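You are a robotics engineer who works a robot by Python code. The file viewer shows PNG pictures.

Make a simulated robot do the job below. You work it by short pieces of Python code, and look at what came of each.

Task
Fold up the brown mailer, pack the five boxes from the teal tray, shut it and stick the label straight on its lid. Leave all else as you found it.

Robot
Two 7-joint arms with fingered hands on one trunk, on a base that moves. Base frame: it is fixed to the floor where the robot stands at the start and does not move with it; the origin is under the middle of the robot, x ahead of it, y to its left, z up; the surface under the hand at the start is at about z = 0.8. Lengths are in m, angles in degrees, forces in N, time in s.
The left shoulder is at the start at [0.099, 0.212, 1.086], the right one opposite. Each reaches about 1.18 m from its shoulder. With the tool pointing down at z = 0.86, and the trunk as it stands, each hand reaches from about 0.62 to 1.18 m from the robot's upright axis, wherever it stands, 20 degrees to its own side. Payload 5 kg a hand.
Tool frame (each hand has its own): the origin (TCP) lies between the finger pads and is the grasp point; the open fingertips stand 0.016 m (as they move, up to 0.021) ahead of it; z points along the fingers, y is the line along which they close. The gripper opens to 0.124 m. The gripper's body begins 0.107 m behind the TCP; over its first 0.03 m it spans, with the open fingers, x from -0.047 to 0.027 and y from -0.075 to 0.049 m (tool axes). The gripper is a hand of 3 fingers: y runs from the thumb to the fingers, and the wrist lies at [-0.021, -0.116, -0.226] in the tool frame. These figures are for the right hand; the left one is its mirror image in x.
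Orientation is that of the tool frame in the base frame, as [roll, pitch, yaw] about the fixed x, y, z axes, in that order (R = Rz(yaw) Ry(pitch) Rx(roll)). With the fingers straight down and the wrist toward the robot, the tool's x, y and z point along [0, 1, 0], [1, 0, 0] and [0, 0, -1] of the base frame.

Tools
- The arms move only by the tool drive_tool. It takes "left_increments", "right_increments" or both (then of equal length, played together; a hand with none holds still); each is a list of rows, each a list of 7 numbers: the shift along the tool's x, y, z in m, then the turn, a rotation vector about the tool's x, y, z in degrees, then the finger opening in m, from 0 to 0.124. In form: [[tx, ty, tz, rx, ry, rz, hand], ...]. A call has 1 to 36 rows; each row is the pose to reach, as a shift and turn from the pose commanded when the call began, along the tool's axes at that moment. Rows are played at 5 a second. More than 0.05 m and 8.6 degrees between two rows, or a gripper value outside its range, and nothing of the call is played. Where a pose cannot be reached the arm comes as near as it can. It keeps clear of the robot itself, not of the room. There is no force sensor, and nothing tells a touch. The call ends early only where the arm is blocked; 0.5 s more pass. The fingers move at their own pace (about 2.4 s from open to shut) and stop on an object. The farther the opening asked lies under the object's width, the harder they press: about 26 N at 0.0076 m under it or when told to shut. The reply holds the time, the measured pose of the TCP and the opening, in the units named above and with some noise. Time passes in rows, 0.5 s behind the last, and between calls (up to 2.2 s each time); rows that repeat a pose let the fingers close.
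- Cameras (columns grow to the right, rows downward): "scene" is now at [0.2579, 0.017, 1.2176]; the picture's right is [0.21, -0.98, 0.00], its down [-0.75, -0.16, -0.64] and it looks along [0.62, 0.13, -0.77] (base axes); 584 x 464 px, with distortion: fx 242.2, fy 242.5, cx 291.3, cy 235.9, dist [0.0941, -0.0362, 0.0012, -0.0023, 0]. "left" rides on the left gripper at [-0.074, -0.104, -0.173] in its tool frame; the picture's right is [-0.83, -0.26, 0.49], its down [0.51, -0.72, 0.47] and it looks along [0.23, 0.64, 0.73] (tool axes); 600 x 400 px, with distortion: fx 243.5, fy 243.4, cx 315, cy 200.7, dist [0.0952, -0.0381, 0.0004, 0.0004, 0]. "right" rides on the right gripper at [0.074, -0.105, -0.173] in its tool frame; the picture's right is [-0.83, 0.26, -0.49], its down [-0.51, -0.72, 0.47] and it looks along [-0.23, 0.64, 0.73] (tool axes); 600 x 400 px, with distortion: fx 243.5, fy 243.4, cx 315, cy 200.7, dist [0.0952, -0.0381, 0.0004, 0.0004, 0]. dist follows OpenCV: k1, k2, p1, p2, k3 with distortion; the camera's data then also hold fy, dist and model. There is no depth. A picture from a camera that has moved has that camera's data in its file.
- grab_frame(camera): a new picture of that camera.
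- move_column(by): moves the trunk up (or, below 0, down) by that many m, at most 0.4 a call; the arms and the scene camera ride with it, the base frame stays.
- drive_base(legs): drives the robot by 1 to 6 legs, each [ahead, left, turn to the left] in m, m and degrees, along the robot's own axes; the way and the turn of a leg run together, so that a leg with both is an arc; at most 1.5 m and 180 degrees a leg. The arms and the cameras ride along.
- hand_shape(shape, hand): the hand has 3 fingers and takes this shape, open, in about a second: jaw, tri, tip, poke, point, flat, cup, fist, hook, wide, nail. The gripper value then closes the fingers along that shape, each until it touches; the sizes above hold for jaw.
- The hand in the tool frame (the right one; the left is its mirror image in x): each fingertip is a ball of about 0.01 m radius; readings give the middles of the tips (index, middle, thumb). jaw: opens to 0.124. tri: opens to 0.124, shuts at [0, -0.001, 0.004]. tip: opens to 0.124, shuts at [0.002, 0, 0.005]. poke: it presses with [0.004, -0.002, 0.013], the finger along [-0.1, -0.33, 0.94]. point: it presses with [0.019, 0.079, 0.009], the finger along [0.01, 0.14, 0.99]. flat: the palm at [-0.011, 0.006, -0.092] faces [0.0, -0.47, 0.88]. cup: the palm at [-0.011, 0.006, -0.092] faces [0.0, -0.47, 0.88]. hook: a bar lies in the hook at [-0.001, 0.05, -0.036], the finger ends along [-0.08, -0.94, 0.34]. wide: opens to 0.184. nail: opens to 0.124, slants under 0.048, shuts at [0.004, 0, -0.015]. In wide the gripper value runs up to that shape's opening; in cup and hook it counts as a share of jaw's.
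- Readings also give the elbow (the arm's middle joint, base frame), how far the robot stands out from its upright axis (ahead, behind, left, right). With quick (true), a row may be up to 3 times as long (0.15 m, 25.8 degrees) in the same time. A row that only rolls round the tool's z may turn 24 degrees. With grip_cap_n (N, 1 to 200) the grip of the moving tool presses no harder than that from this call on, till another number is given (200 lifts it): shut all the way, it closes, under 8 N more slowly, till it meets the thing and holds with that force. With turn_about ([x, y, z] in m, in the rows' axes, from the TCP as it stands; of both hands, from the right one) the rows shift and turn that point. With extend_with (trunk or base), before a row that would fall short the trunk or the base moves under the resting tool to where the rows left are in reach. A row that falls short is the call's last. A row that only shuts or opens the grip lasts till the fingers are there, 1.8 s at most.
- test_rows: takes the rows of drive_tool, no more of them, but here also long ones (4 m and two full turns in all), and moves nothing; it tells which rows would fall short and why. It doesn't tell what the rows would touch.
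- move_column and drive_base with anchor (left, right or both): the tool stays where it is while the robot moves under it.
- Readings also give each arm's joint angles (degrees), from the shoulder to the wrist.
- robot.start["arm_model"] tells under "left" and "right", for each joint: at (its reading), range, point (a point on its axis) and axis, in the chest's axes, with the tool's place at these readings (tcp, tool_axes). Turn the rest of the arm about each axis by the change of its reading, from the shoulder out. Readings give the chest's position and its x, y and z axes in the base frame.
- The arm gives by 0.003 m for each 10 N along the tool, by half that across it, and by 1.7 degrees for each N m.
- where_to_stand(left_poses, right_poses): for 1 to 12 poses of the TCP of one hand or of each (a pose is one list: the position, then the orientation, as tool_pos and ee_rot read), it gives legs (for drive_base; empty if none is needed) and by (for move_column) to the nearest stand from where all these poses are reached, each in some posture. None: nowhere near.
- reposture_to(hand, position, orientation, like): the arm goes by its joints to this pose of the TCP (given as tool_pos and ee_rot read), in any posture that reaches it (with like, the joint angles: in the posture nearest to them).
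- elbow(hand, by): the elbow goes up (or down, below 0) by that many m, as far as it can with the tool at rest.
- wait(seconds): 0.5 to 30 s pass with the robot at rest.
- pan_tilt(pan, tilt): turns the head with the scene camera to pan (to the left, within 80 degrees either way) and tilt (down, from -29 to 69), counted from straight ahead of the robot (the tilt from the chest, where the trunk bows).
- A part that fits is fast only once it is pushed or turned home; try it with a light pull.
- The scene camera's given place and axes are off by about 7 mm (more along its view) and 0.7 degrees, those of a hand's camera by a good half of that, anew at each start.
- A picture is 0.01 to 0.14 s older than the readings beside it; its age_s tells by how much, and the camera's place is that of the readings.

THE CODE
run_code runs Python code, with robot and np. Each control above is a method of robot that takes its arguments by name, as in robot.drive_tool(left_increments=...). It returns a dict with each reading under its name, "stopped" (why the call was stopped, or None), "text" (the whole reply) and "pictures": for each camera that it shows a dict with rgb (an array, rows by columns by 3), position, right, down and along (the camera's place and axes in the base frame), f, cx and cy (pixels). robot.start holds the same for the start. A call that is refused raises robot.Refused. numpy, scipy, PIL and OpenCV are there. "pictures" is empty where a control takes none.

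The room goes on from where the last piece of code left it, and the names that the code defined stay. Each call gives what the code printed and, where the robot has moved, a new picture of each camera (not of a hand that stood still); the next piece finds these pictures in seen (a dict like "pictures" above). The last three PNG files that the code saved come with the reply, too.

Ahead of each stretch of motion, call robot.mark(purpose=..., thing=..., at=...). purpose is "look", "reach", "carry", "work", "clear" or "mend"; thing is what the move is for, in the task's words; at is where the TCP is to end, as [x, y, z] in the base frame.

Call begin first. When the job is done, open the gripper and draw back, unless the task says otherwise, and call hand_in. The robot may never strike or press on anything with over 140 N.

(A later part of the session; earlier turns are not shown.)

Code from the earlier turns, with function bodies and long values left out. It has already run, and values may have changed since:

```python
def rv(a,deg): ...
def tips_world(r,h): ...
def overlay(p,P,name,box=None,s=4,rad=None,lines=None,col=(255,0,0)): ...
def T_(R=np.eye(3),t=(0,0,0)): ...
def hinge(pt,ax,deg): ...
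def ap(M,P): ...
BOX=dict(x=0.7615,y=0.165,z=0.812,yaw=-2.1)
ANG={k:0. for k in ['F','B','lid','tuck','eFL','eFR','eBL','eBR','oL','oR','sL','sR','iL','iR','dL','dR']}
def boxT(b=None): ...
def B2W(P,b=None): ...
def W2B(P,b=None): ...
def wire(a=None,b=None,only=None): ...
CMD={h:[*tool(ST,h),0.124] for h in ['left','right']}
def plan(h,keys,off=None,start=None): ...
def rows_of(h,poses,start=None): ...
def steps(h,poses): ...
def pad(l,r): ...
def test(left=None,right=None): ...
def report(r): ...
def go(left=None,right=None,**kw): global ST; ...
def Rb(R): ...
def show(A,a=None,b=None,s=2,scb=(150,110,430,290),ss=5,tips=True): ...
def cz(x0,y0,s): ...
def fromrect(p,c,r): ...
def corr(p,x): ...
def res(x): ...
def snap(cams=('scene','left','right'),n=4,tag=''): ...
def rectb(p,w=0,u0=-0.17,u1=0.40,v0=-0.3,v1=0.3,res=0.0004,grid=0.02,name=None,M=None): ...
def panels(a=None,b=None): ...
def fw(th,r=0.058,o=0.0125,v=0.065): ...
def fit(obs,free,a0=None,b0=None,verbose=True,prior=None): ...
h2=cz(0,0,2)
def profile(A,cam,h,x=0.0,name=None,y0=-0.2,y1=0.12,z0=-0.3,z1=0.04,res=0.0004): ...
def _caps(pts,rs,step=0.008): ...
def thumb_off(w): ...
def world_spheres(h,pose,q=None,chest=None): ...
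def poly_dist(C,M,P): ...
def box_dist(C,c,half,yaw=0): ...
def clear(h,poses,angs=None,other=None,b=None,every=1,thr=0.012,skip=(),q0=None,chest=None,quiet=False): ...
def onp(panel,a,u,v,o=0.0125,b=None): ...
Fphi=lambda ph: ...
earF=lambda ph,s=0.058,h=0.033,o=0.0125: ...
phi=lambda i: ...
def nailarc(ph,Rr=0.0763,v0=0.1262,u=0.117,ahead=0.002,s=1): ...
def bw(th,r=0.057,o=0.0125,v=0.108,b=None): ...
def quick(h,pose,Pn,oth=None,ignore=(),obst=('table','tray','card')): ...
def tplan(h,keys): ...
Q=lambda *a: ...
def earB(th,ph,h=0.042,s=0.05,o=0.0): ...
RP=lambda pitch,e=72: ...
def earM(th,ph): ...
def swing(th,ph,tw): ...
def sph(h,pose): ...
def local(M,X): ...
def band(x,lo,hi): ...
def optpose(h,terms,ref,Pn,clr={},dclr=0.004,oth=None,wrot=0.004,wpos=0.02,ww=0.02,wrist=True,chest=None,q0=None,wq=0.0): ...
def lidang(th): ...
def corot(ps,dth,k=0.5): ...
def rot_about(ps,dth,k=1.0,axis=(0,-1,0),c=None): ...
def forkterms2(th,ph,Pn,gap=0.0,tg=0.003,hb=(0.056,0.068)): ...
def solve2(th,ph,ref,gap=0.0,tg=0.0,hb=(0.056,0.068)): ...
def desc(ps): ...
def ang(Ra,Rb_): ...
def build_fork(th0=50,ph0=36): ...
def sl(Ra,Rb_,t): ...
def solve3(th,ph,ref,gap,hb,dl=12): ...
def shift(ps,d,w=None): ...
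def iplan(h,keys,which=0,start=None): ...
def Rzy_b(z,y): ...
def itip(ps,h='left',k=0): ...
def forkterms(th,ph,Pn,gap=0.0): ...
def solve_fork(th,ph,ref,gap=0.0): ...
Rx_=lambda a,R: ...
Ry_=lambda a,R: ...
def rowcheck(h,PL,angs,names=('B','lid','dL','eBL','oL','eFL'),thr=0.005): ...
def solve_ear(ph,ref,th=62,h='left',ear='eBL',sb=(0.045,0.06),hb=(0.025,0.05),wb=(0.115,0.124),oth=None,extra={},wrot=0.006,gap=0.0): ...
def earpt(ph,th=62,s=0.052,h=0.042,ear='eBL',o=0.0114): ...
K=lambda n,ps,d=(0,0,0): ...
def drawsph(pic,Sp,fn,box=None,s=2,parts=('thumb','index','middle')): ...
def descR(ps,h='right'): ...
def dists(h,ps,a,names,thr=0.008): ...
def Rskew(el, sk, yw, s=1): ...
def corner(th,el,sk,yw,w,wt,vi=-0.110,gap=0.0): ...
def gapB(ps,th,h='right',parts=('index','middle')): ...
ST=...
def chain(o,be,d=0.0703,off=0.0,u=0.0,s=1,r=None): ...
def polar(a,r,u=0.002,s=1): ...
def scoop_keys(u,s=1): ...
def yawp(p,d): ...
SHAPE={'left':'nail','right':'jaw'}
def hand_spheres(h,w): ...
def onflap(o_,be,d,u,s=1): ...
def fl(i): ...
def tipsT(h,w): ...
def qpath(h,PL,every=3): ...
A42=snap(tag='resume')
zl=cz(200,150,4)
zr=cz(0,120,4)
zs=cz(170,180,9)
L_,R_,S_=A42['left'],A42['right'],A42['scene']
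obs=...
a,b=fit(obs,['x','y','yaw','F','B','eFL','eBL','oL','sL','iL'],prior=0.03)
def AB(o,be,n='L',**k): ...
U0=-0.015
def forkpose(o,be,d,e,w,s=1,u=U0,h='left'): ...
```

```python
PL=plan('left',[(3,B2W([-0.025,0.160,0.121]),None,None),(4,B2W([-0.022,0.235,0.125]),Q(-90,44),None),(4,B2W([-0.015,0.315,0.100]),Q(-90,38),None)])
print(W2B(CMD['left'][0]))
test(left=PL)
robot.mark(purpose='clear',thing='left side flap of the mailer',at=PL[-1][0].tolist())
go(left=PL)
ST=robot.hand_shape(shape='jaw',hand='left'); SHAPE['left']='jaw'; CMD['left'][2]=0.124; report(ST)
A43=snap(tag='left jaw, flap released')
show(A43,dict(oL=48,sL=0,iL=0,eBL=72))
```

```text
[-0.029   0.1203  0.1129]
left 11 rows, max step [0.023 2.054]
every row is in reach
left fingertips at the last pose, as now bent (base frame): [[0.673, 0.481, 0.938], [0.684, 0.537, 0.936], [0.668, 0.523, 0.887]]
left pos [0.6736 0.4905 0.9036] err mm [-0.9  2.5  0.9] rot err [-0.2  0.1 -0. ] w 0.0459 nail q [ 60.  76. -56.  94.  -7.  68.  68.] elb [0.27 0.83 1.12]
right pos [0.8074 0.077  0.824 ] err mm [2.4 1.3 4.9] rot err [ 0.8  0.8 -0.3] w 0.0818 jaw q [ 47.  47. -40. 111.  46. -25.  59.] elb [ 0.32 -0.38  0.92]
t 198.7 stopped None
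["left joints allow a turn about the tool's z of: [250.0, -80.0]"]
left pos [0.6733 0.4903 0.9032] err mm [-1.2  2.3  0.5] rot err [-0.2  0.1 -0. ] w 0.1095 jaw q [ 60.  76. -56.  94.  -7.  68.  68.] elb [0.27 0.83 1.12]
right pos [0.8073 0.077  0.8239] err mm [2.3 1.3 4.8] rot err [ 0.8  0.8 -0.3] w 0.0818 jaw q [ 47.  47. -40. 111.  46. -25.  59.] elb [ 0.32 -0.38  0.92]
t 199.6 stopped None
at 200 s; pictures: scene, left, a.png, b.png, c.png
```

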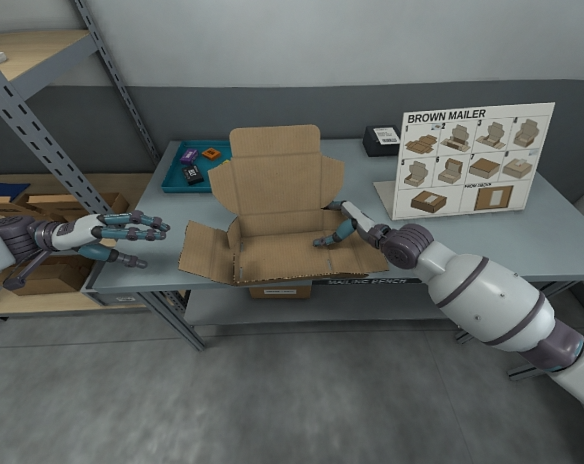

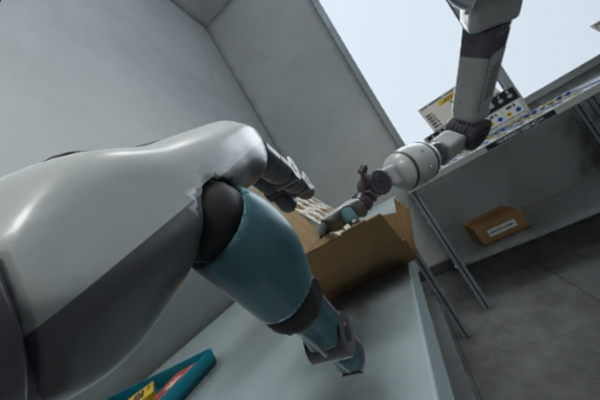

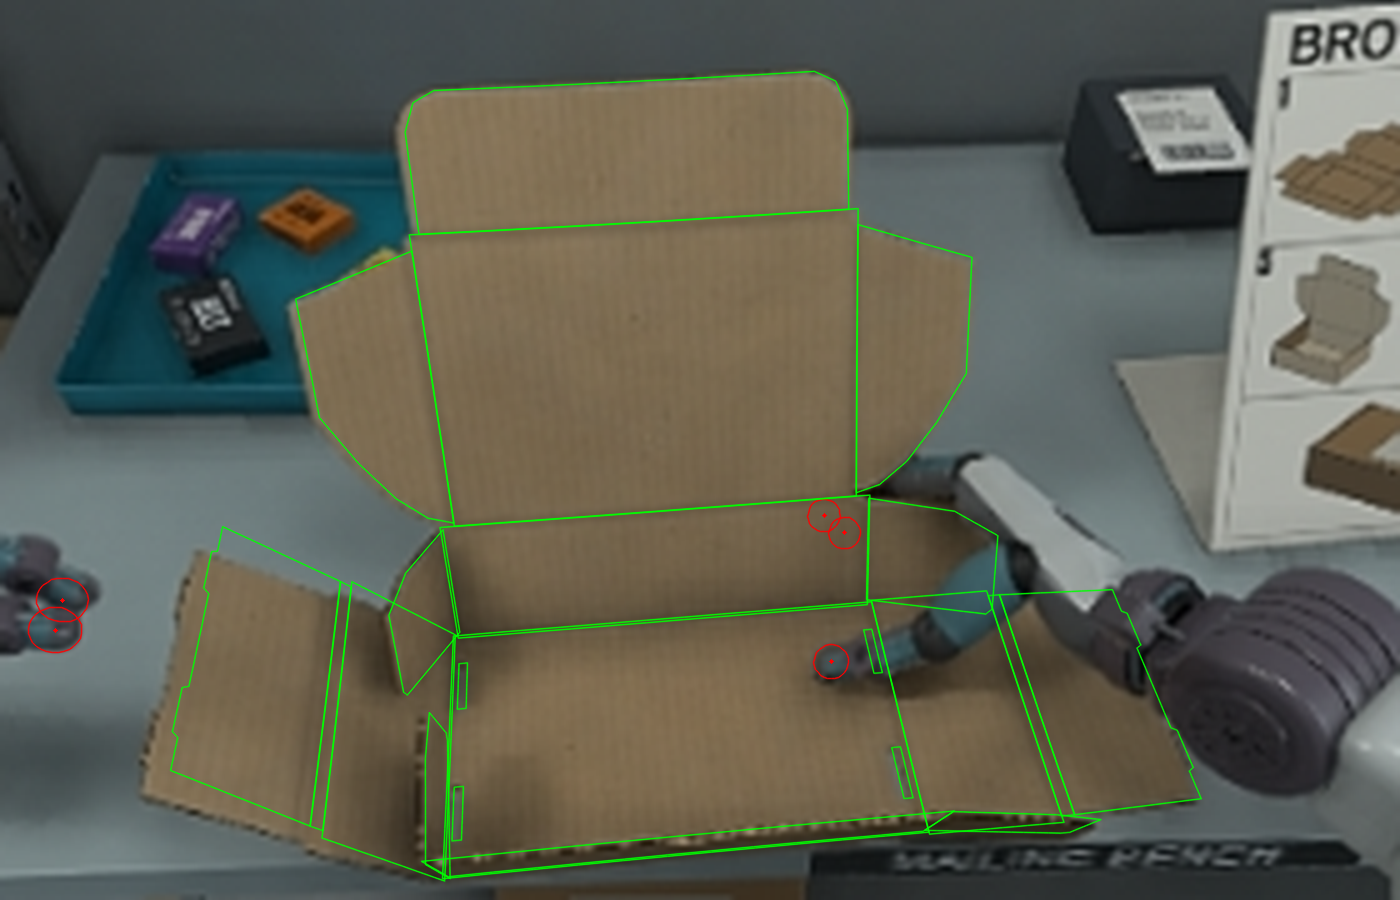

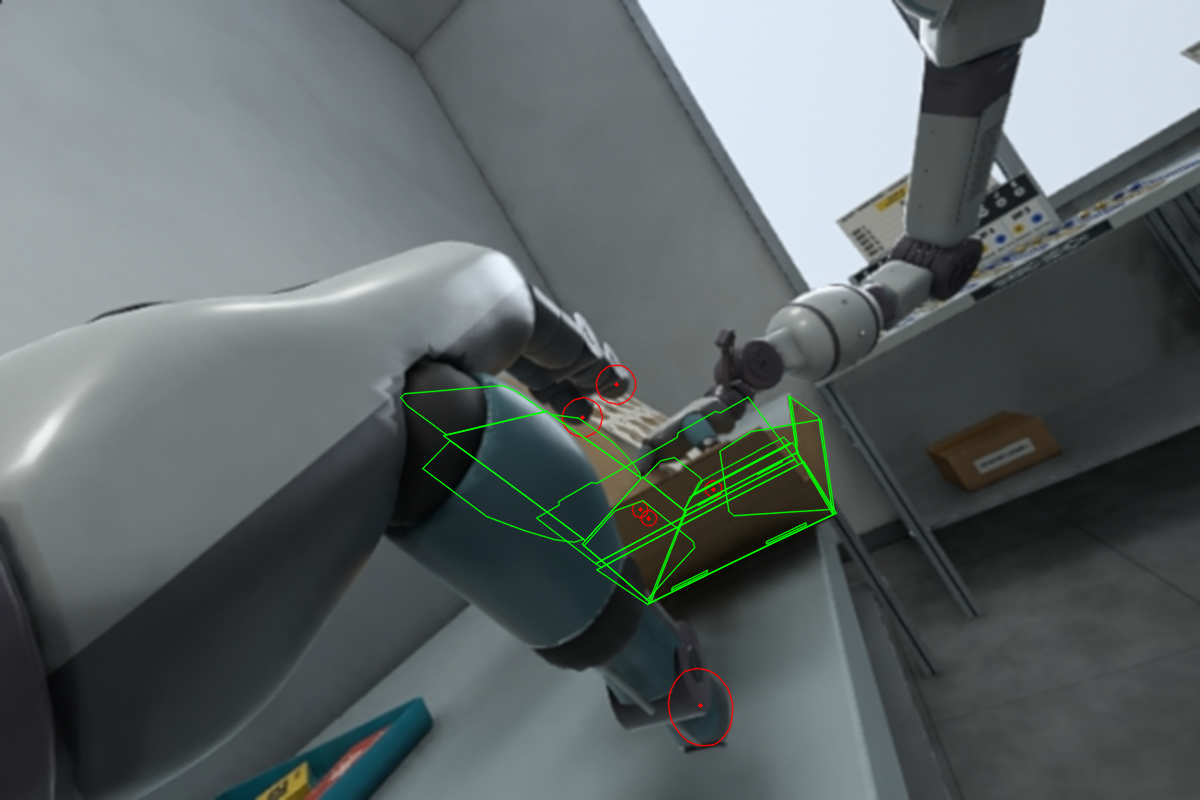

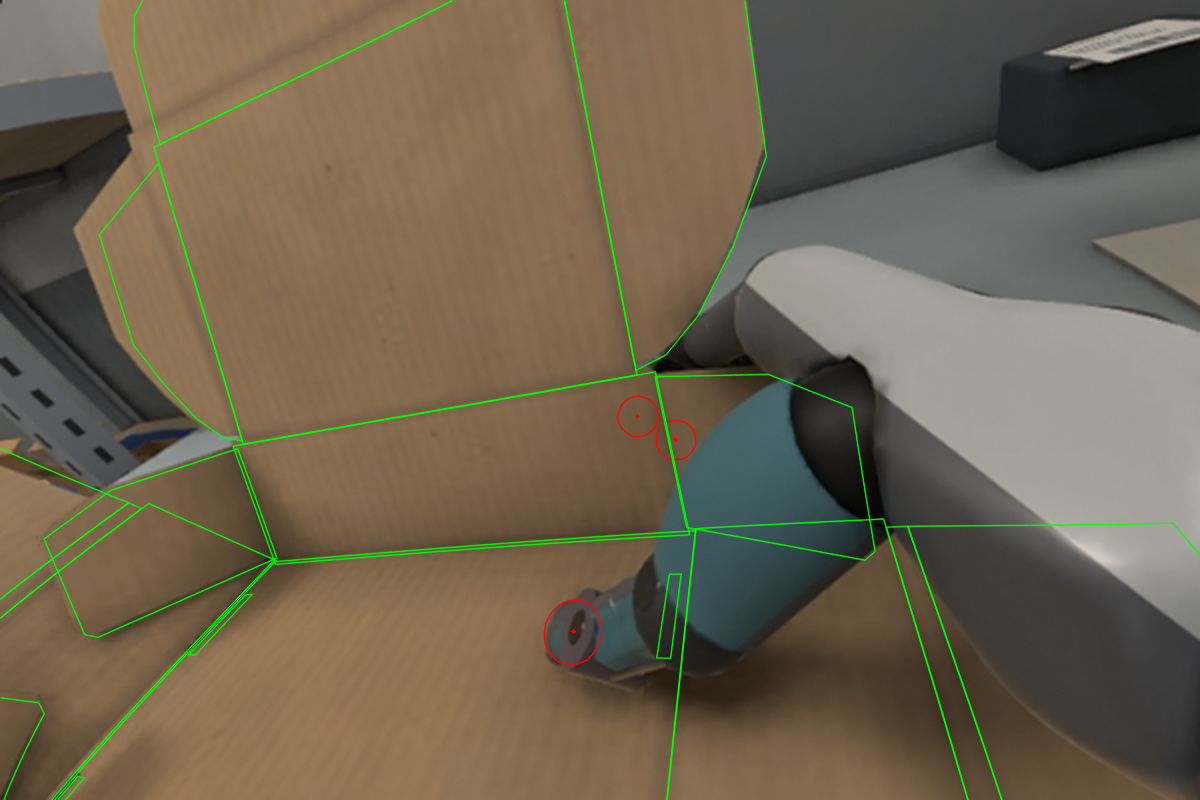

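```python
s5=cz(150,110,5); L_,R_,S_=A43['left'],A43['right'],A43['scene']
obs=[(S_,'iL',(.0757,.2793,0),s5(196,551)),(S_,'iL',(-.0757,.2793,-.0014),s5(143,795)),(L_,'iL',(-.0757,.2793,-.0014),h2(773,430)),(S_,'oL',(-.083,.202,0),s5(312,842))]
a,b=fit(obs,['oL','iL'],a0=dict(oL=45,sL=0,iL=-10))
print(W2B(onp('iL',a,0,.2793,0)))
overlay(L_,None,'b.png',(280,170,450,320),6,lines=wire(a))
```

```text
{'oL': (np.float64(42.2), np.float64(2.8)), 'iL': (np.float64(-8.3), np.float64(5.8))}
res [0.8 0.5 2.8 0.4]
[0.     0.2466 0.0916]
at 200 s; pictures: b.png
```

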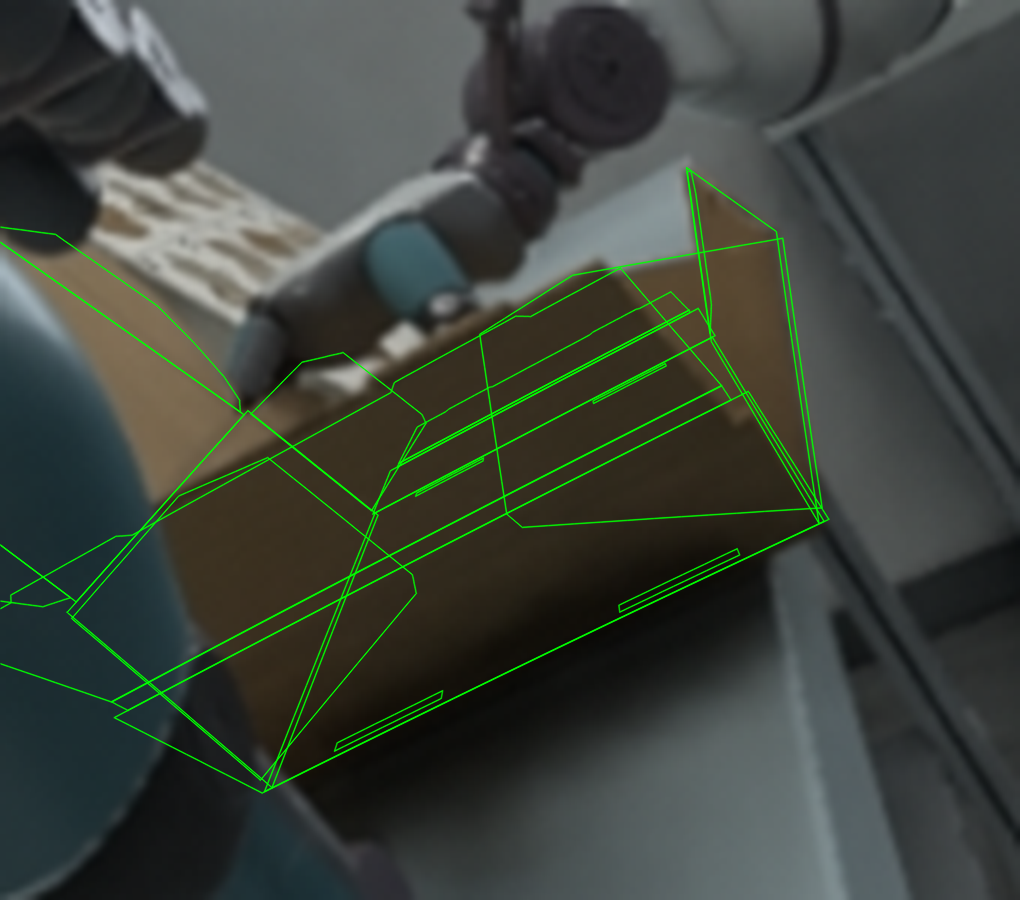

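```python
ANG.update(oL=42,sL=-4,iL=-4,eBL=73)
def fkey(n,o,be,d,e,w,s=1,u=U0,h='left'):
    p,R,w=forkpose(o,be,d,e,w,s,u,h); return (n,p,R,w)
R=Q(-90,35); t=tipsT('left',0.045)[:2].mean(0); t[0]=0
keys=[(7,B2W([U0,0.275,0.079])-R@t,R,0.045),fkey(3,41,-6,.068,34,.04),fkey(3,56,-4,.063,32,.043),fkey(3,72,-2,.058,31,.05),fkey(3,88,2,.055,31,.056),fkey(3,90,27,.053,31,.061),fkey(4,90,52,.052,35,.065)]
PL=plan('left',keys)
tt=np.cumsum([k[0] for k in keys]); oo=[42,42,56,72,88,90,90]; bb=[-8,-8,-4,-2,2,27,52]
angs=lambda i:AB(np.interp(i+1,tt,oo),np.interp(i+1,tt,bb))
clear('left',PL,angs,thr=0.008); test(left=PL)
rowcheck('left',PL[:16],angs,names=('iL','oL'))
```

```text
index-iL: min -1.8 mm at row 9 (rows 8..25)
  middle-iL: min -3.7 mm at row 9 (rows 8..25)
  thumb-eFL: min 5.2 mm at row 25 (rows 24..25)
  thumb-oL: min 0.8 mm at row 25 (rows 23..25)
  end q [ 64.  63. -60. 104. -12.  48.  70.] elbow [0.34 0.78 1.04]
left 26 rows, max step [0.014 1.509]
every row is in reach
left fingertips at the last pose, as now bent (base frame): [[0.691, 0.251, 0.948], [0.715, 0.253, 0.946], [0.69, 0.334, 0.831]]
0 {'oL': 42, 'sL': -4, 'iL': -4} th [-0.015  0.351  0.037] ix [-0.023  0.272  0.136] {}
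1 {'oL': 42, 'sL': -4, 'iL': -4} th [-0.015  0.344  0.033] ix [-0.023  0.276  0.121] {}
2 {'oL': 42, 'sL': -4, 'iL': -4} th [-0.015  0.337  0.03 ] ix [-0.023  0.279  0.107] {}
3 {'oL': 42, 'sL': -4, 'iL': -4} th [-0.015  0.331  0.027] ix [-0.023  0.28   0.096] {}
4 {'oL': 42, 'sL': -4, 'iL': -4} th [-0.015  0.324  0.026] ix [-0.023  0.279  0.087] {}
5 {'oL': 42, 'sL': -4, 'iL': -4} th [-0.015  0.318  0.026] ix [-0.023  0.278  0.082] {}
6 {'oL': 42, 'sL': -4, 'iL': -4} th [-0.015  0.313  0.026] ix [-0.023  0.275  0.079] {}
7 {'oL': 42, 'sL': -4, 'iL': -4} th [-0.015  0.306  0.027] ix [-0.024  0.27   0.079] {}
8 {'oL': 42, 'sL': -4, 'iL': -4} th [-0.015  0.296  0.029] ix [-0.024  0.261  0.079] {}
9 {'oL': 42, 'sL': -4, 'iL': -4} th [-0.015  0.286  0.031] ix [-0.023  0.252  0.08 ] {'in-iL': -2, 'mi-iL': -4}
10 {'oL': 47, 'sL': -3, 'iL': -3} th [-0.015  0.277  0.036] ix [-0.023  0.243  0.086] {'in-iL': 0, 'mi-iL': -3}
11 {'oL': 51, 'sL': -3, 'iL': -3} th [-0.015  0.267  0.046] ix [-0.023  0.233  0.098] {'in-iL': -1, 'mi-iL': -3}
12 {'oL': 56, 'sL': -2, 'iL': -2} th [-0.015  0.256  0.054] ix [-0.024  0.222  0.107] {'in-iL': -1, 'mi-iL': -3}
13 {'oL': 61, 'sL': -2, 'iL': -2} th [-0.015  0.245  0.059] ix [-0.023  0.21   0.114] {'in-iL': 1, 'mi-iL': -2}
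14 {'oL': 67, 'sL': -1, 'iL': -1} th [-0.015  0.234  0.063] ix [-0.024  0.198  0.12 ] {'in-iL': 0, 'mi-iL': -1}
15 {'oL': 72, 'sL': -1, 'iL': -1} th [-0.015  0.222  0.065] ix [-0.023  0.185  0.125] {'in-iL': 0, 'mi-iL': 0}
at 200 s; pictures: scene
```

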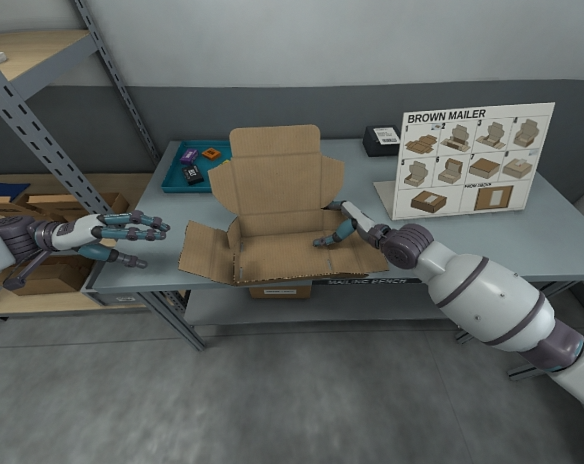

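```python
keys[0]=(8,)+keys[0][1:]
PL=plan('left',keys)
robot.mark(purpose='work',thing='left side wall of the mailer',at=PL[-1][0].tolist())
go(left=PL)
A44=snap(tag='left fork 50')
show(A44,AB(90,52,eBL=86))
```

```text
left pos [0.6948 0.2943 0.8915] err mm [ 1.6 -0.1  1.4] rot err [-0.3  0.1 -0. ] w 0.065 jaw q [ 63.  62. -59. 104. -12.  49.  70.] elb [0.33 0.78 1.04]
right pos [0.8073 0.0771 0.824 ] err mm [2.3 1.4 4.9] rot err [ 0.8  0.8 -0.3] w 0.0815 jaw q [ 47.  47. -40. 111.  46. -24.  59.] elb [ 0.32 -0.38  0.92]
t 205.6 stopped None
["left joints allow a turn about the tool's z of: [360.0, -210.0]"]
at 206 s; pictures: scene, left, a.png, b.png, c.png
```

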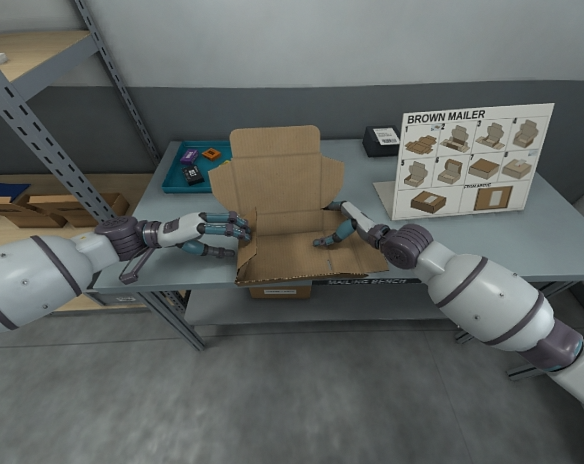

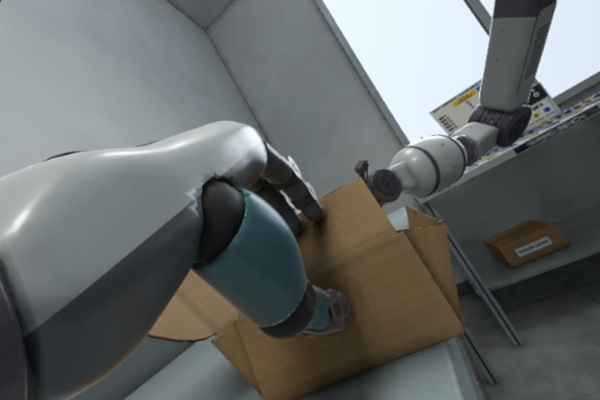

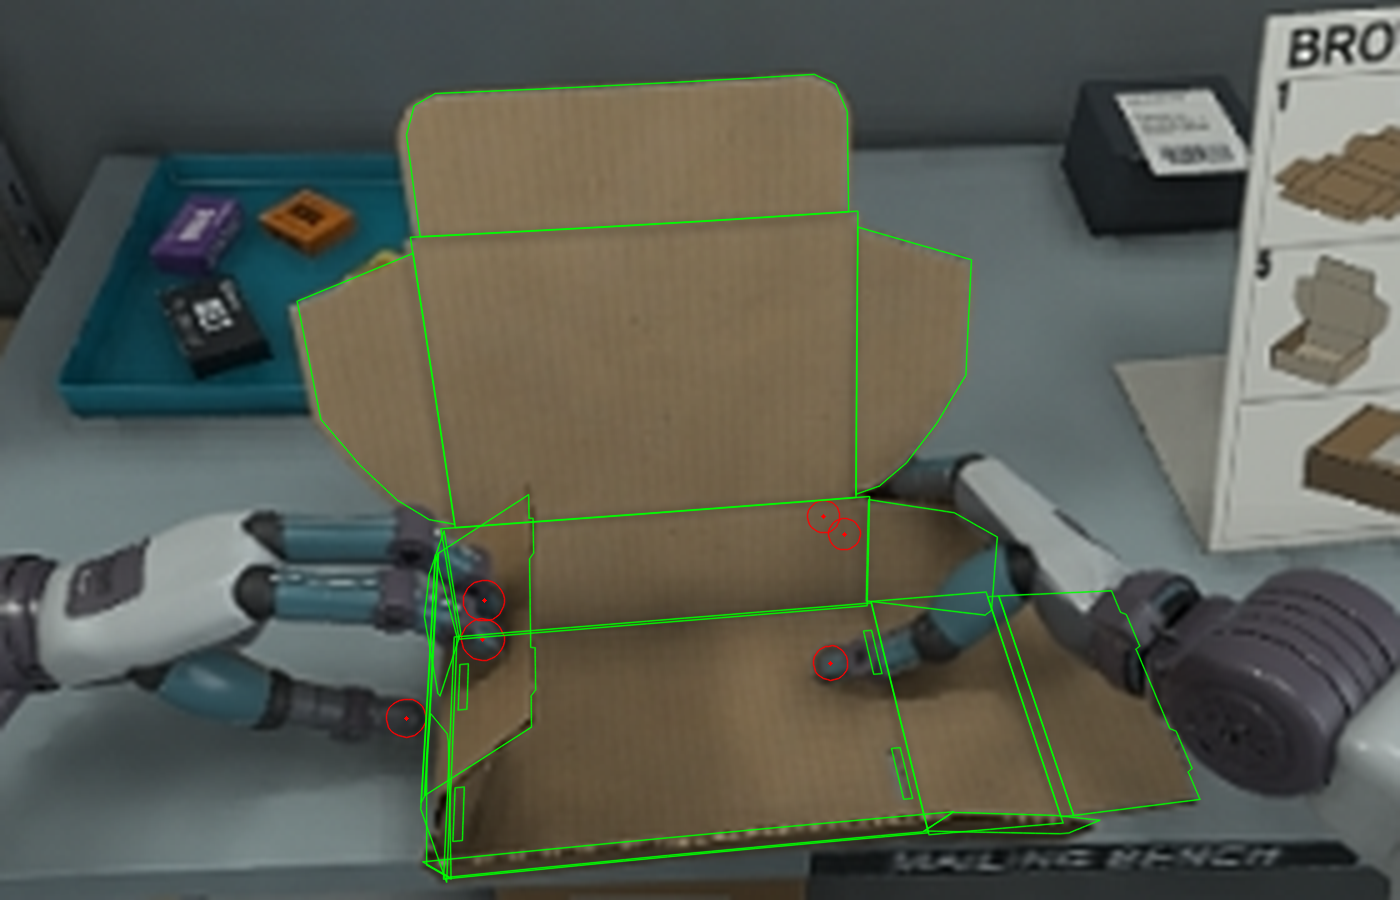

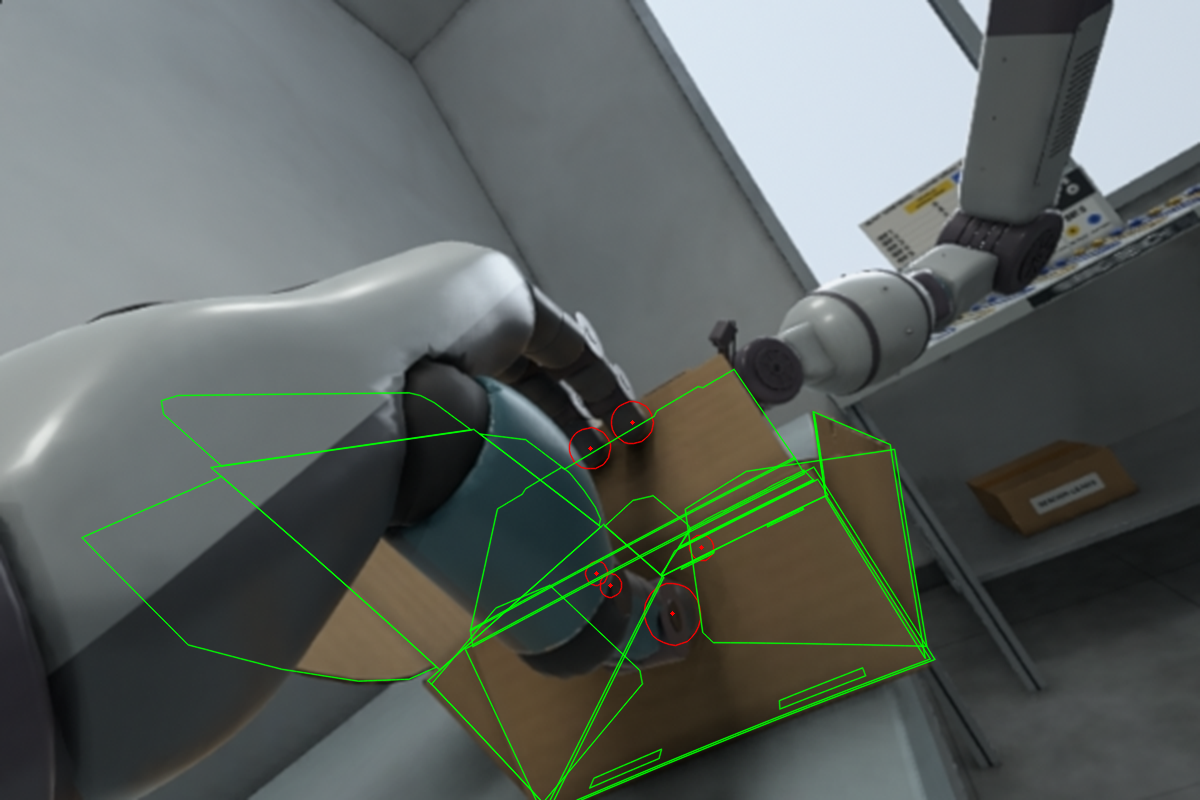

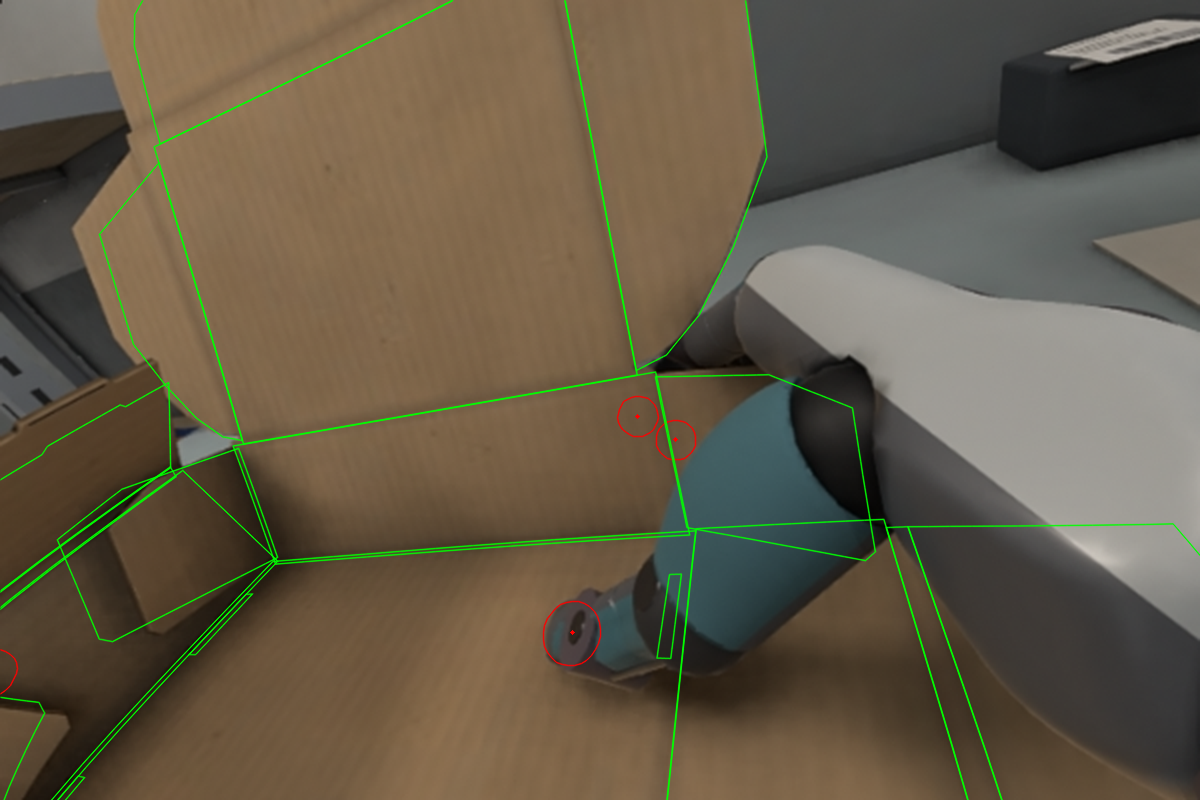

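```python
L_,R_,S_=A44['left'],A44['right'],A44['scene']
def bright(p,g=0.7):
    q=dict(p); q['rgb']=(255*(p['rgb']/255.)**g).astype(np.uint8); return q
overlay(bright(R_),None,'c.png',(0,160,180,400),5)
overlay(bright(L_),None,'b.png',(200,160,480,400),4)
overlay(bright(S_),None,'a.png',(215,195,295,295),11)
```

```text
at 206 s; pictures: c.png, b.png, a.png
```

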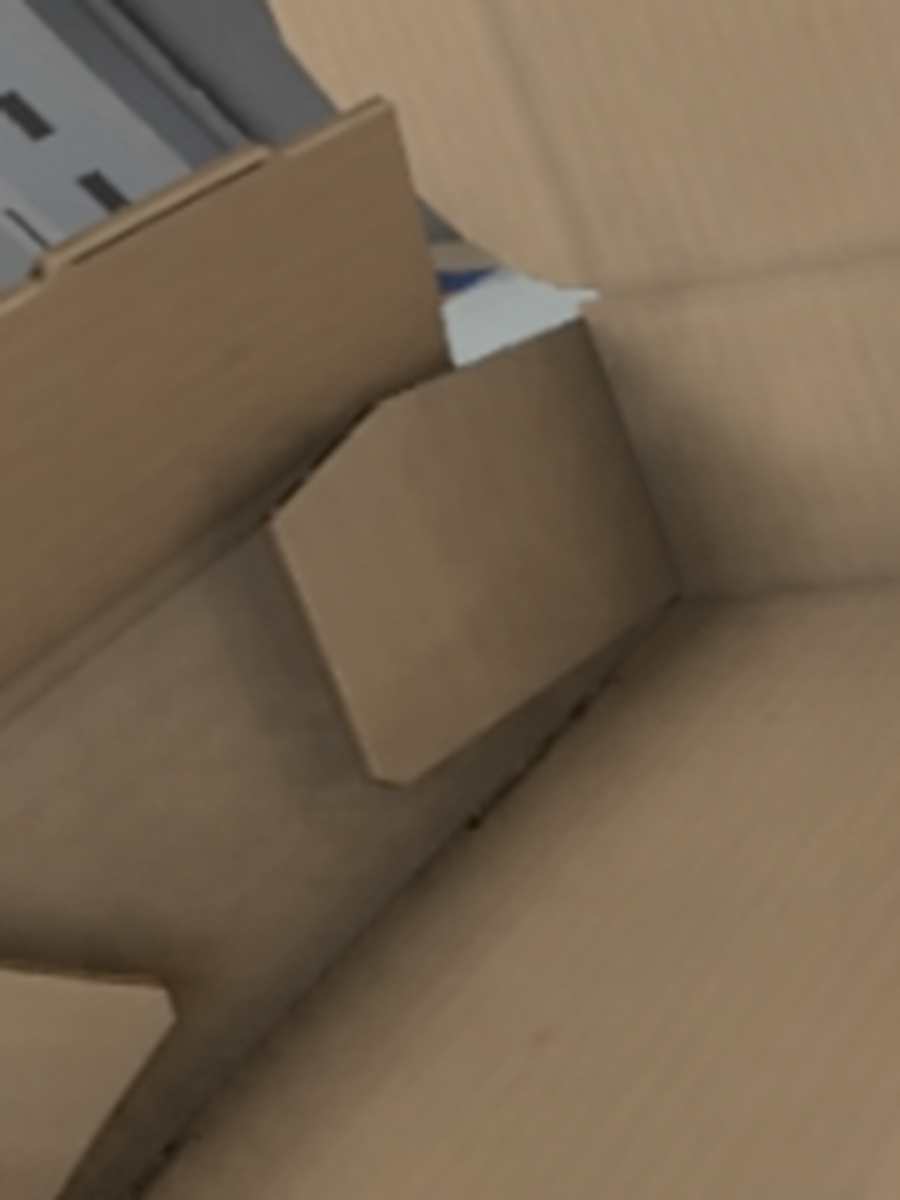

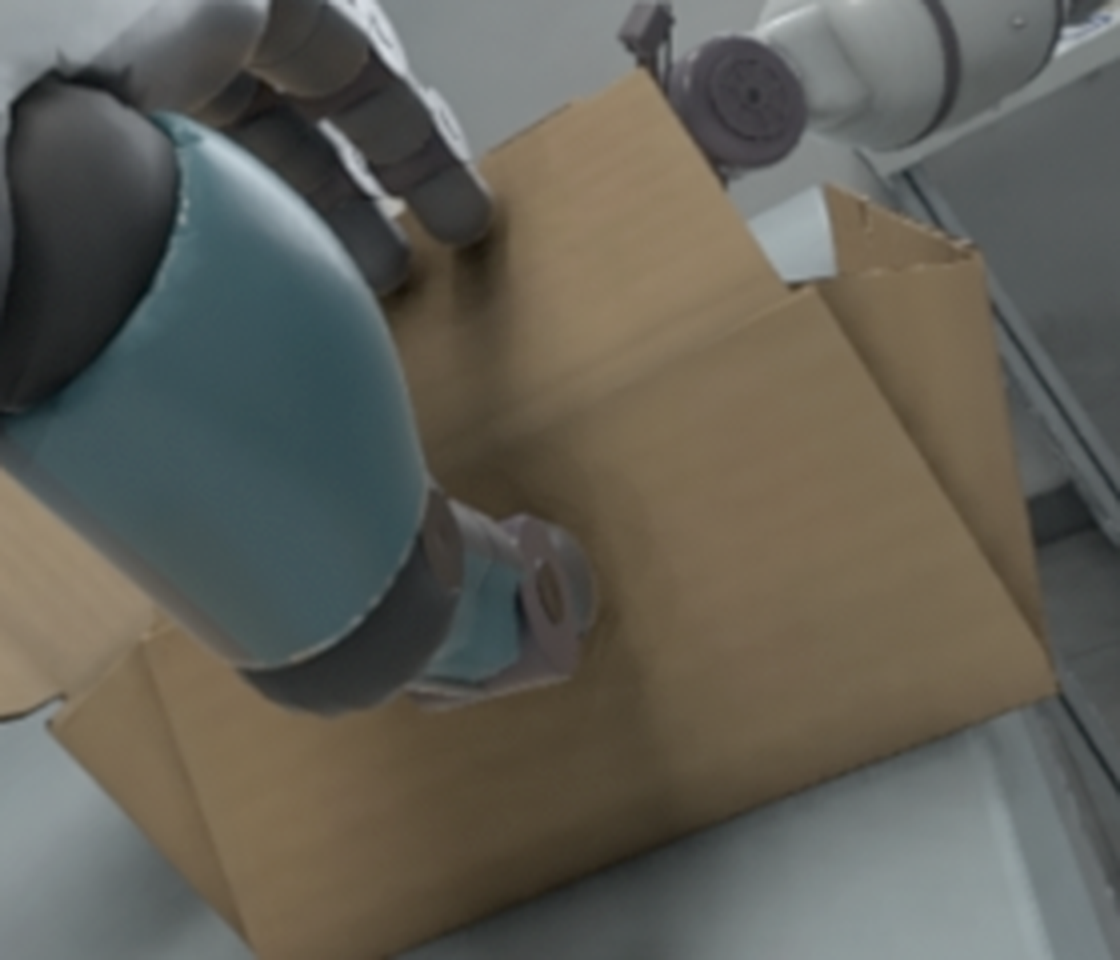

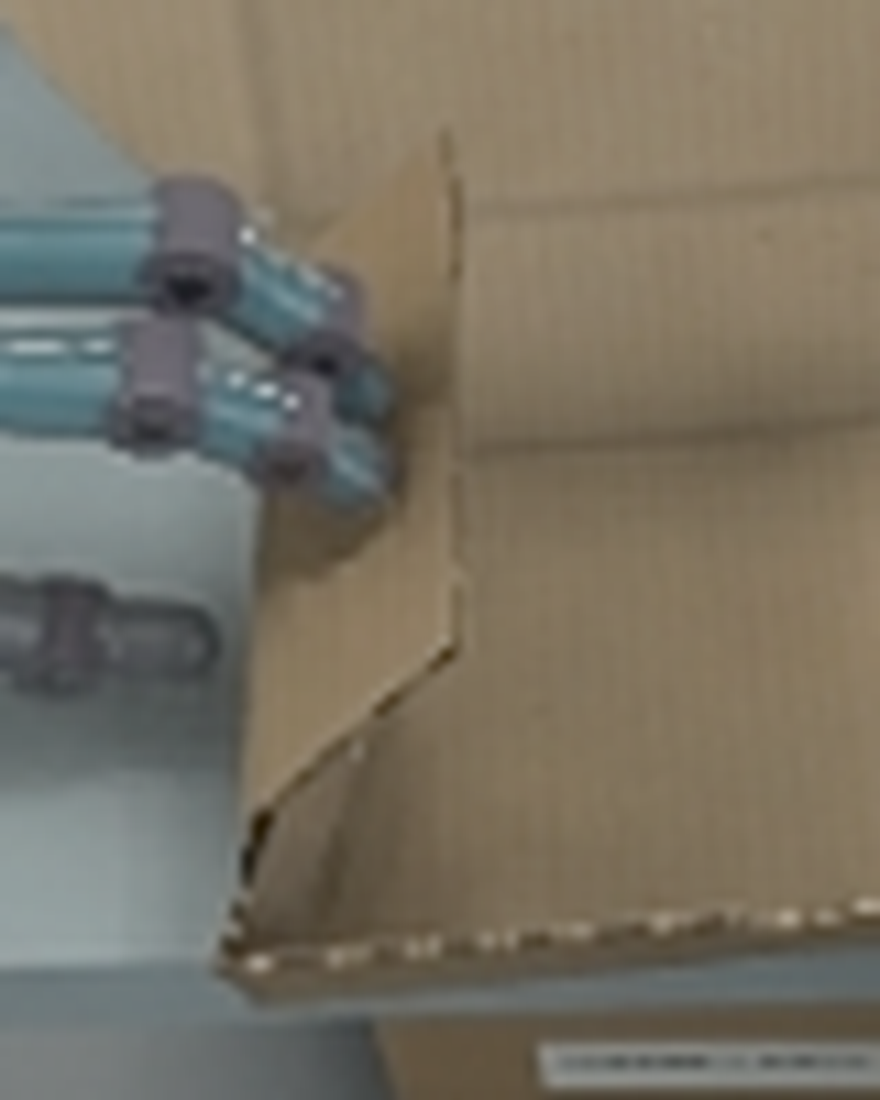

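```python
zr=cz(0,160,5); zl=cz(200,160,4); zs=cz(215,195,11)
obs=[(L_,'oL',(-.083,.129,-.0028),zl(1057,690)),(L_,'oL',(-.083,.202,-.0028),zl(812,287)),(L_,'iL',(-.0757,.2793,-.0028),zl(641,68)),(L_,'oL',(.083,.202,-.0028),zl(140,642)),
(L_,'F',(-.1548,.1262,-.0014),zl(980,255)),(L_,'B',(.1548,.1262,-.0014),zl(48,726)),
(R_,'floor',(.0818,.126,0),zr(682,596)),(R_,'eBL',(.137,.2025,0),zr(272,522)),(R_,'eBL',(.1497,.177,0),zr(380,403)),(R_,'eBL',(.089,.2025,0),zr(372,775)),(R_,'eFL',(-.089,.2025,0),zr(166,988)),
(R_,'iL',(.0757,.2793,0),zr(392,106)),(R_,'eBL',(.153,.1262,0),zr(583,318)),
(R_,'B',(.1548,-.1262,0),h2(652,377)),(R_,'floor',(.0818,-.129,0),h2(692,531)),
(S_,'iL',(-.0757,.2793,-.0028),zs(452,643)),(S_,'iL',(.0757,.2793,-.0028),zs(442,130)),(S_,'F',(-.1548,.1262,0),zs(225,962))]
a,b=fit(obs,['x','y','yaw','F','B','eFL','eBL','oL','sL','iL'],a0=AB(95,40,eBL=100),prior=0.03)
overlay(bright(R_),None,'c.png',(0,160,180,400),5,lines=wire(a,b))
```

```text
{'x': (np.float64(0.7208), np.float64(0.8)), 'y': (np.float64(0.1773), np.float64(0.6)), 'yaw': (np.float64(5.4786), np.float64(0.4)), 'F': (np.float64(67.9), np.float64(0.6)), 'B': (np.float64(68.3), np.float64(0.5)), 'eFL': (np.float64(108.4), np.float64(1.4)), 'eBL': (np.float64(107.4), np.float64(0.7)), 'oL': (np.float64(98.4), np.float64(1.4)), 'sL': (np.float64(19.8), np.float64(22.0)), 'iL': (np.float64(13.7), np.float64(23.1))}
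res [3.3 2.5 0.7 1.5 0.3 1.1 2.  1.1 1.2 1.  0.1 0.7 2.8 2.9 1.3 1.3 1.1 1.7]
at 206 s; pictures: c.png
```

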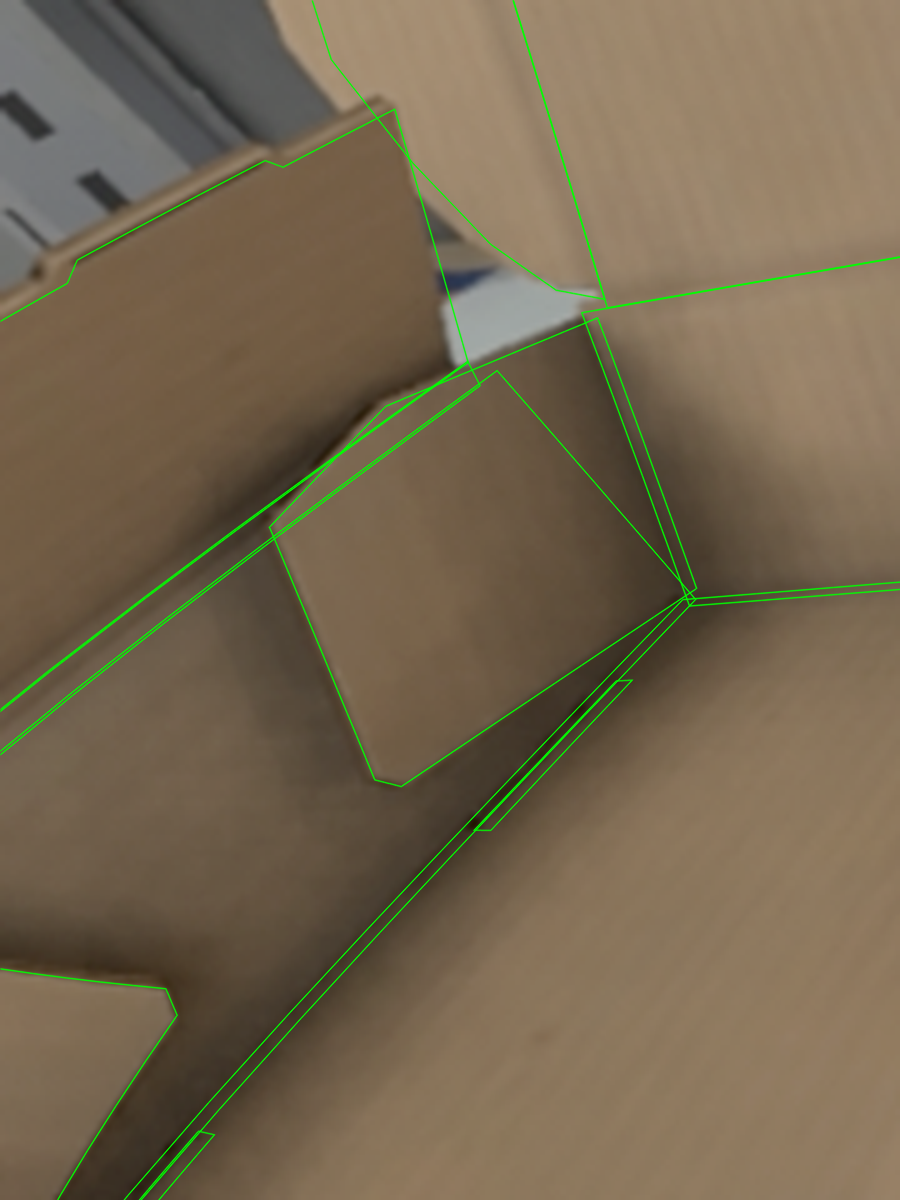

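```python
BOX.update(x=0.7205,y=0.1768,yaw=5.5); Bm=boxT()[:3,:3]
ANG.update({k:float(a[k]) for k in('F','B','eFL','eBL','oL','sL','iL')})
from scipy.spatial.transform import Rotation as Rot
def actual(h): return [np.array(ST[h+'_tool_pos']),Rot.from_euler('xyz',ST[h+'_ee_rot'],degrees=True).as_matrix(),ST[h+'_width']]
p0,R0,w0=actual('right'); th=p0+R0@thumb_off(w0)
for w in (0.0815,0.07,0.06,0.055,0.05):
    ps=[th-R0@thumb_off(w),R0,w]; T=W2B(tipsT('right',w)@R0.T+ps[0])
    for B in (68,75,82,86,90):
        d=dists('right',ps,dict(B=B),['B','lid','dR','eBR'],0.004)
        print(w,B,T[0].round(3),d)
print(W2B(tips_world(ST,'left')).round(3))
M=panels()['iL'][0]; print((np.linalg.inv(M)@np.c_[tips_world(ST,'left'),np.ones(3)].T).T.round(4))
```

```text
0.0815 68 [ 0.126 -0.105  0.034] {'in-dR': 0, 'in-eBR': 4, 'pa-eBR': 0, 'th-table': 2}
0.0815 75 [ 0.126 -0.105  0.034] {'in-dR': 3, 'pa-eBR': 2, 'th-table': 2}
0.0815 82 [ 0.126 -0.105  0.034] {'pa-eBR': 4, 'th-table': 2}
0.0815 86 [ 0.126 -0.105  0.034] {'th-table': 2}
0.0815 90 [ 0.126 -0.105  0.034] {'th-table': 2}
0.07 68 [ 0.115 -0.104  0.032] {'in-B': -1, 'in-dR': 0, 'in-eBR': -3, 'pa-eBR': -2, 'th-table': 2}
0.07 75 [ 0.115 -0.104  0.032] {'in-dR': 3, 'in-eBR': 4, 'pa-eBR': 0, 'th-table': 2}
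0.07 82 [ 0.115 -0.104  0.032] {'pa-eBR': 2, 'th-table': 2}
0.07 86 [ 0.115 -0.104  0.032] {'pa-eBR': 3, 'th-table': 2}
0.07 90 [ 0.115 -0.104  0.032] {'th-table': 2}
0.06 68 [ 0.106 -0.102  0.031] {'in-B': -7, 'in-dR': 1, 'in-eBR': -9, 'mi-eBR': 1, 'pa-eBR': -3, 'mi-table': 4, 'th-table': 2}
0.06 75 [ 0.106 -0.102  0.031] {'in-B': -1, 'in-dR': 3, 'in-eBR': -2, 'pa-eBR': -2, 'mi-table': 4, 'th-table': 2}
0.06 82 [ 0.106 -0.102  0.031] {'pa-eBR': 0, 'mi-table': 4, 'th-table': 2}
0.06 86 [ 0.106 -0.102  0.031] {'pa-eBR': 2, 'mi-table': 4, 'th-table': 2}
0.06 90 [ 0.106 -0.102  0.031] {'pa-eBR': 4, 'mi-table': 4, 'th-table': 2}
0.055 68 [ 0.101 -0.102  0.03 ] {'in-B': -9, 'in-dR': 3, 'in-eBR': -12, 'mi-B': 4, 'mi-eBR': -1, 'pa-eBR': -4, 'mi-table': 3, 'th-table': 2}
0.055 75 [ 0.101 -0.102  0.03 ] {'in-B': -4, 'in-dR': 3, 'in-eBR': -5, 'pa-eBR': -2, 'mi-table': 3, 'th-table': 2}
0.055 82 [ 0.101 -0.102  0.03 ] {'in-B': 2, 'in-eBR': 2, 'pa-eBR': 0, 'mi-table': 3, 'th-table': 2}
0.055 86 [ 0.101 -0.102  0.03 ] {'pa-eBR': 1, 'mi-table': 3, 'th-table': 2}
0.055 90 [ 0.101 -0.102  0.03 ] {'pa-eBR': 3, 'mi-table': 3, 'th-table': 2}
0.05 68 [ 0.096 -0.101  0.029] {'in-B': -12, 'in-eBR': -13, 'mi-B': -1, 'mi-eBR': -3, 'pa-eBR': -4, 'mi-table': 2, 'th-table': 2}
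0.05 75 [ 0.096 -0.101  0.029] {'in-B': -7, 'in-dR': 4, 'in-eBR': -8, 'mi-B': 1, 'mi-eBR': 3, 'pa-eBR': -3, 'mi-table': 2, 'th-table': 2}
0.05 82 [ 0.096 -0.101  0.029] {'in-B': -1, 'in-eBR': -1, 'mi-B': 3, 'pa-eBR': -1, 'mi-table': 2, 'th-table': 2}
0.05 86 [ 0.096 -0.101  0.029] {'in-B': 1, 'in-eBR': 2, 'mi-B': 4, 'pa-eBR': 0, 'mi-table': 2, 'th-table': 2}
0.05 90 [ 0.096 -0.101  0.029] {'in-B': 3, 'pa-eBR': 2, 'mi-table': 2, 'th-table': 2}
[[-0.024  0.091  0.121]
 [ 0.001  0.091  0.121]
 [-0.015  0.141  0.051]]
[[-0.0239  0.2579 -0.0135  1.    ]
 [ 0.0011  0.2578 -0.0132  1.    ]
 [-0.0148  0.1723 -0.004   1.    ]]
at 206 s; pictures: none, as the robot has not moved
```

```python
def fork2(o,be,d,r,s=1,u=U0,h='left',gap=0.0005):
    f=chain(o,be,d,0.0118,u,s); t=chain(o,be,d,0.0122+gap,u,s,r=r)
    dv=W2B(f)-W2B(t); sep=np.linalg.norm(dv); w=sep-0.0205
    e=np.degrees(np.arctan2(-s*dv[1],dv[2]))
    R=Q(-90*s,e); tt=tipsT(h,w)[:2].mean(0); tt[0]=0
    return [f-R@tt,R,w],e
ks=[]
for n,be,d,r in [(3,72,.047,.050),(3,92,.044,.049),(3,106,.042,.048)]:
    ps,e=fork2(90,be,d,r); print(be,round(e),round(ps[2],4),W2B(tipsT('left',ps[2])@ps[1].T+ps[0]).round(3).tolist(),dists('left',ps,AB(90,be,B=90),['oL','sL','iL','F','B','dL','lid'],0.012)); ks.append((n,*ps))
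PL=plan('left',ks)
p0,R0,w0=CMD['right']; th=p0+R0@thumb_off(w0)
R1=rv(Bm[:,1],-2.5)@R0
PR=tplan('right',[(2,th,R0,w0),(7,th,R1,0.069)])
print(W2B(tipsT('right',0.069)@R1.T+PR[-1][0]).round(3))
test(PL,PR)
```

```text
72 47 0.0589 [[-0.024, 0.084, 0.103], [0.001, 0.084, 0.103], [-0.015, 0.142, 0.05]] {'in-iL': 0, 'mi-iL': 0, 'th-oL': 1}
92 58 0.0529 [[-0.024, 0.08, 0.087], [0.001, 0.08, 0.087], [-0.015, 0.142, 0.049]] {'in-iL': 0, 'mi-iL': 0, 'th-oL': 1}
106 65 0.0479 [[-0.024, 0.08, 0.076], [0.001, 0.08, 0.075], [-0.015, 0.142, 0.048]] {'in-iL': 0, 'mi-iL': 0, 'th-oL': 1}
[[ 0.101 -0.104  0.03 ]
 [ 0.104 -0.119  0.011]
 [ 0.017 -0.099  0.003]]
left 9 rows, max step [0.003 4.012]
right 9 rows, max step [0.004 0.605]
every row is in reach
left fingertips at the last pose, as now bent (base frame): [[0.691, 0.246, 0.884], [0.715, 0.248, 0.884], [0.692, 0.325, 0.849]]
right fingertips at the last pose, as now bent (base frame): [[0.836, 0.083, 0.834], [0.84, 0.069, 0.817], [0.739, 0.085, 0.809]]
at 206 s; pictures: scene
```

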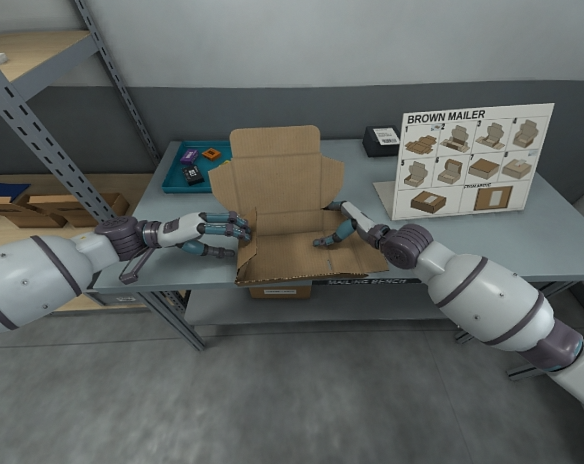

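```python
robot.mark(purpose='work',thing='left inner wall and back wall of the mailer',at=PL[-1][0].tolist())
go(PL,PR)
A45=snap(tag='left fork 105')
show(A45,AB(90,106,eBL=92,eFL=95,B=87))
print(W2B(tips_world(ST,'left')).round(3)); print(W2B(tips_world(ST,'right')).round(3))
```

```text
left pos [0.6967 0.2877 0.8813] err mm [ 1.9  0.4 12.9] rot err [-1.8 -0.5  0.1] w 0.0493 jaw q [ 87.  65. -79. 112. -47.  38. 107.] elb [0.38 0.79 1.12]
right pos [0.79   0.0758 0.8238] err mm [0.8 0.4 5.4] rot err [ 0.4  0.5 -0.3] w 0.0773 jaw q [ 44.  47. -38. 112.  43. -22.  59.] elb [ 0.3  -0.39  0.91]
t 208.0 stopped None
["left joints allow a turn about the tool's z of: [330.0, -20.0]", "right joints allow a turn about the tool's z of: [140.0, -320.0]"]
[[-0.022  0.078  0.091]
 [ 0.002  0.076  0.091]
 [-0.013  0.143  0.059]]
[[ 0.109 -0.105  0.036]
 [ 0.113 -0.12   0.018]
 [ 0.019 -0.095  0.014]]
at 208 s; pictures: scene, right, left, a.png, b.png, c.png
```

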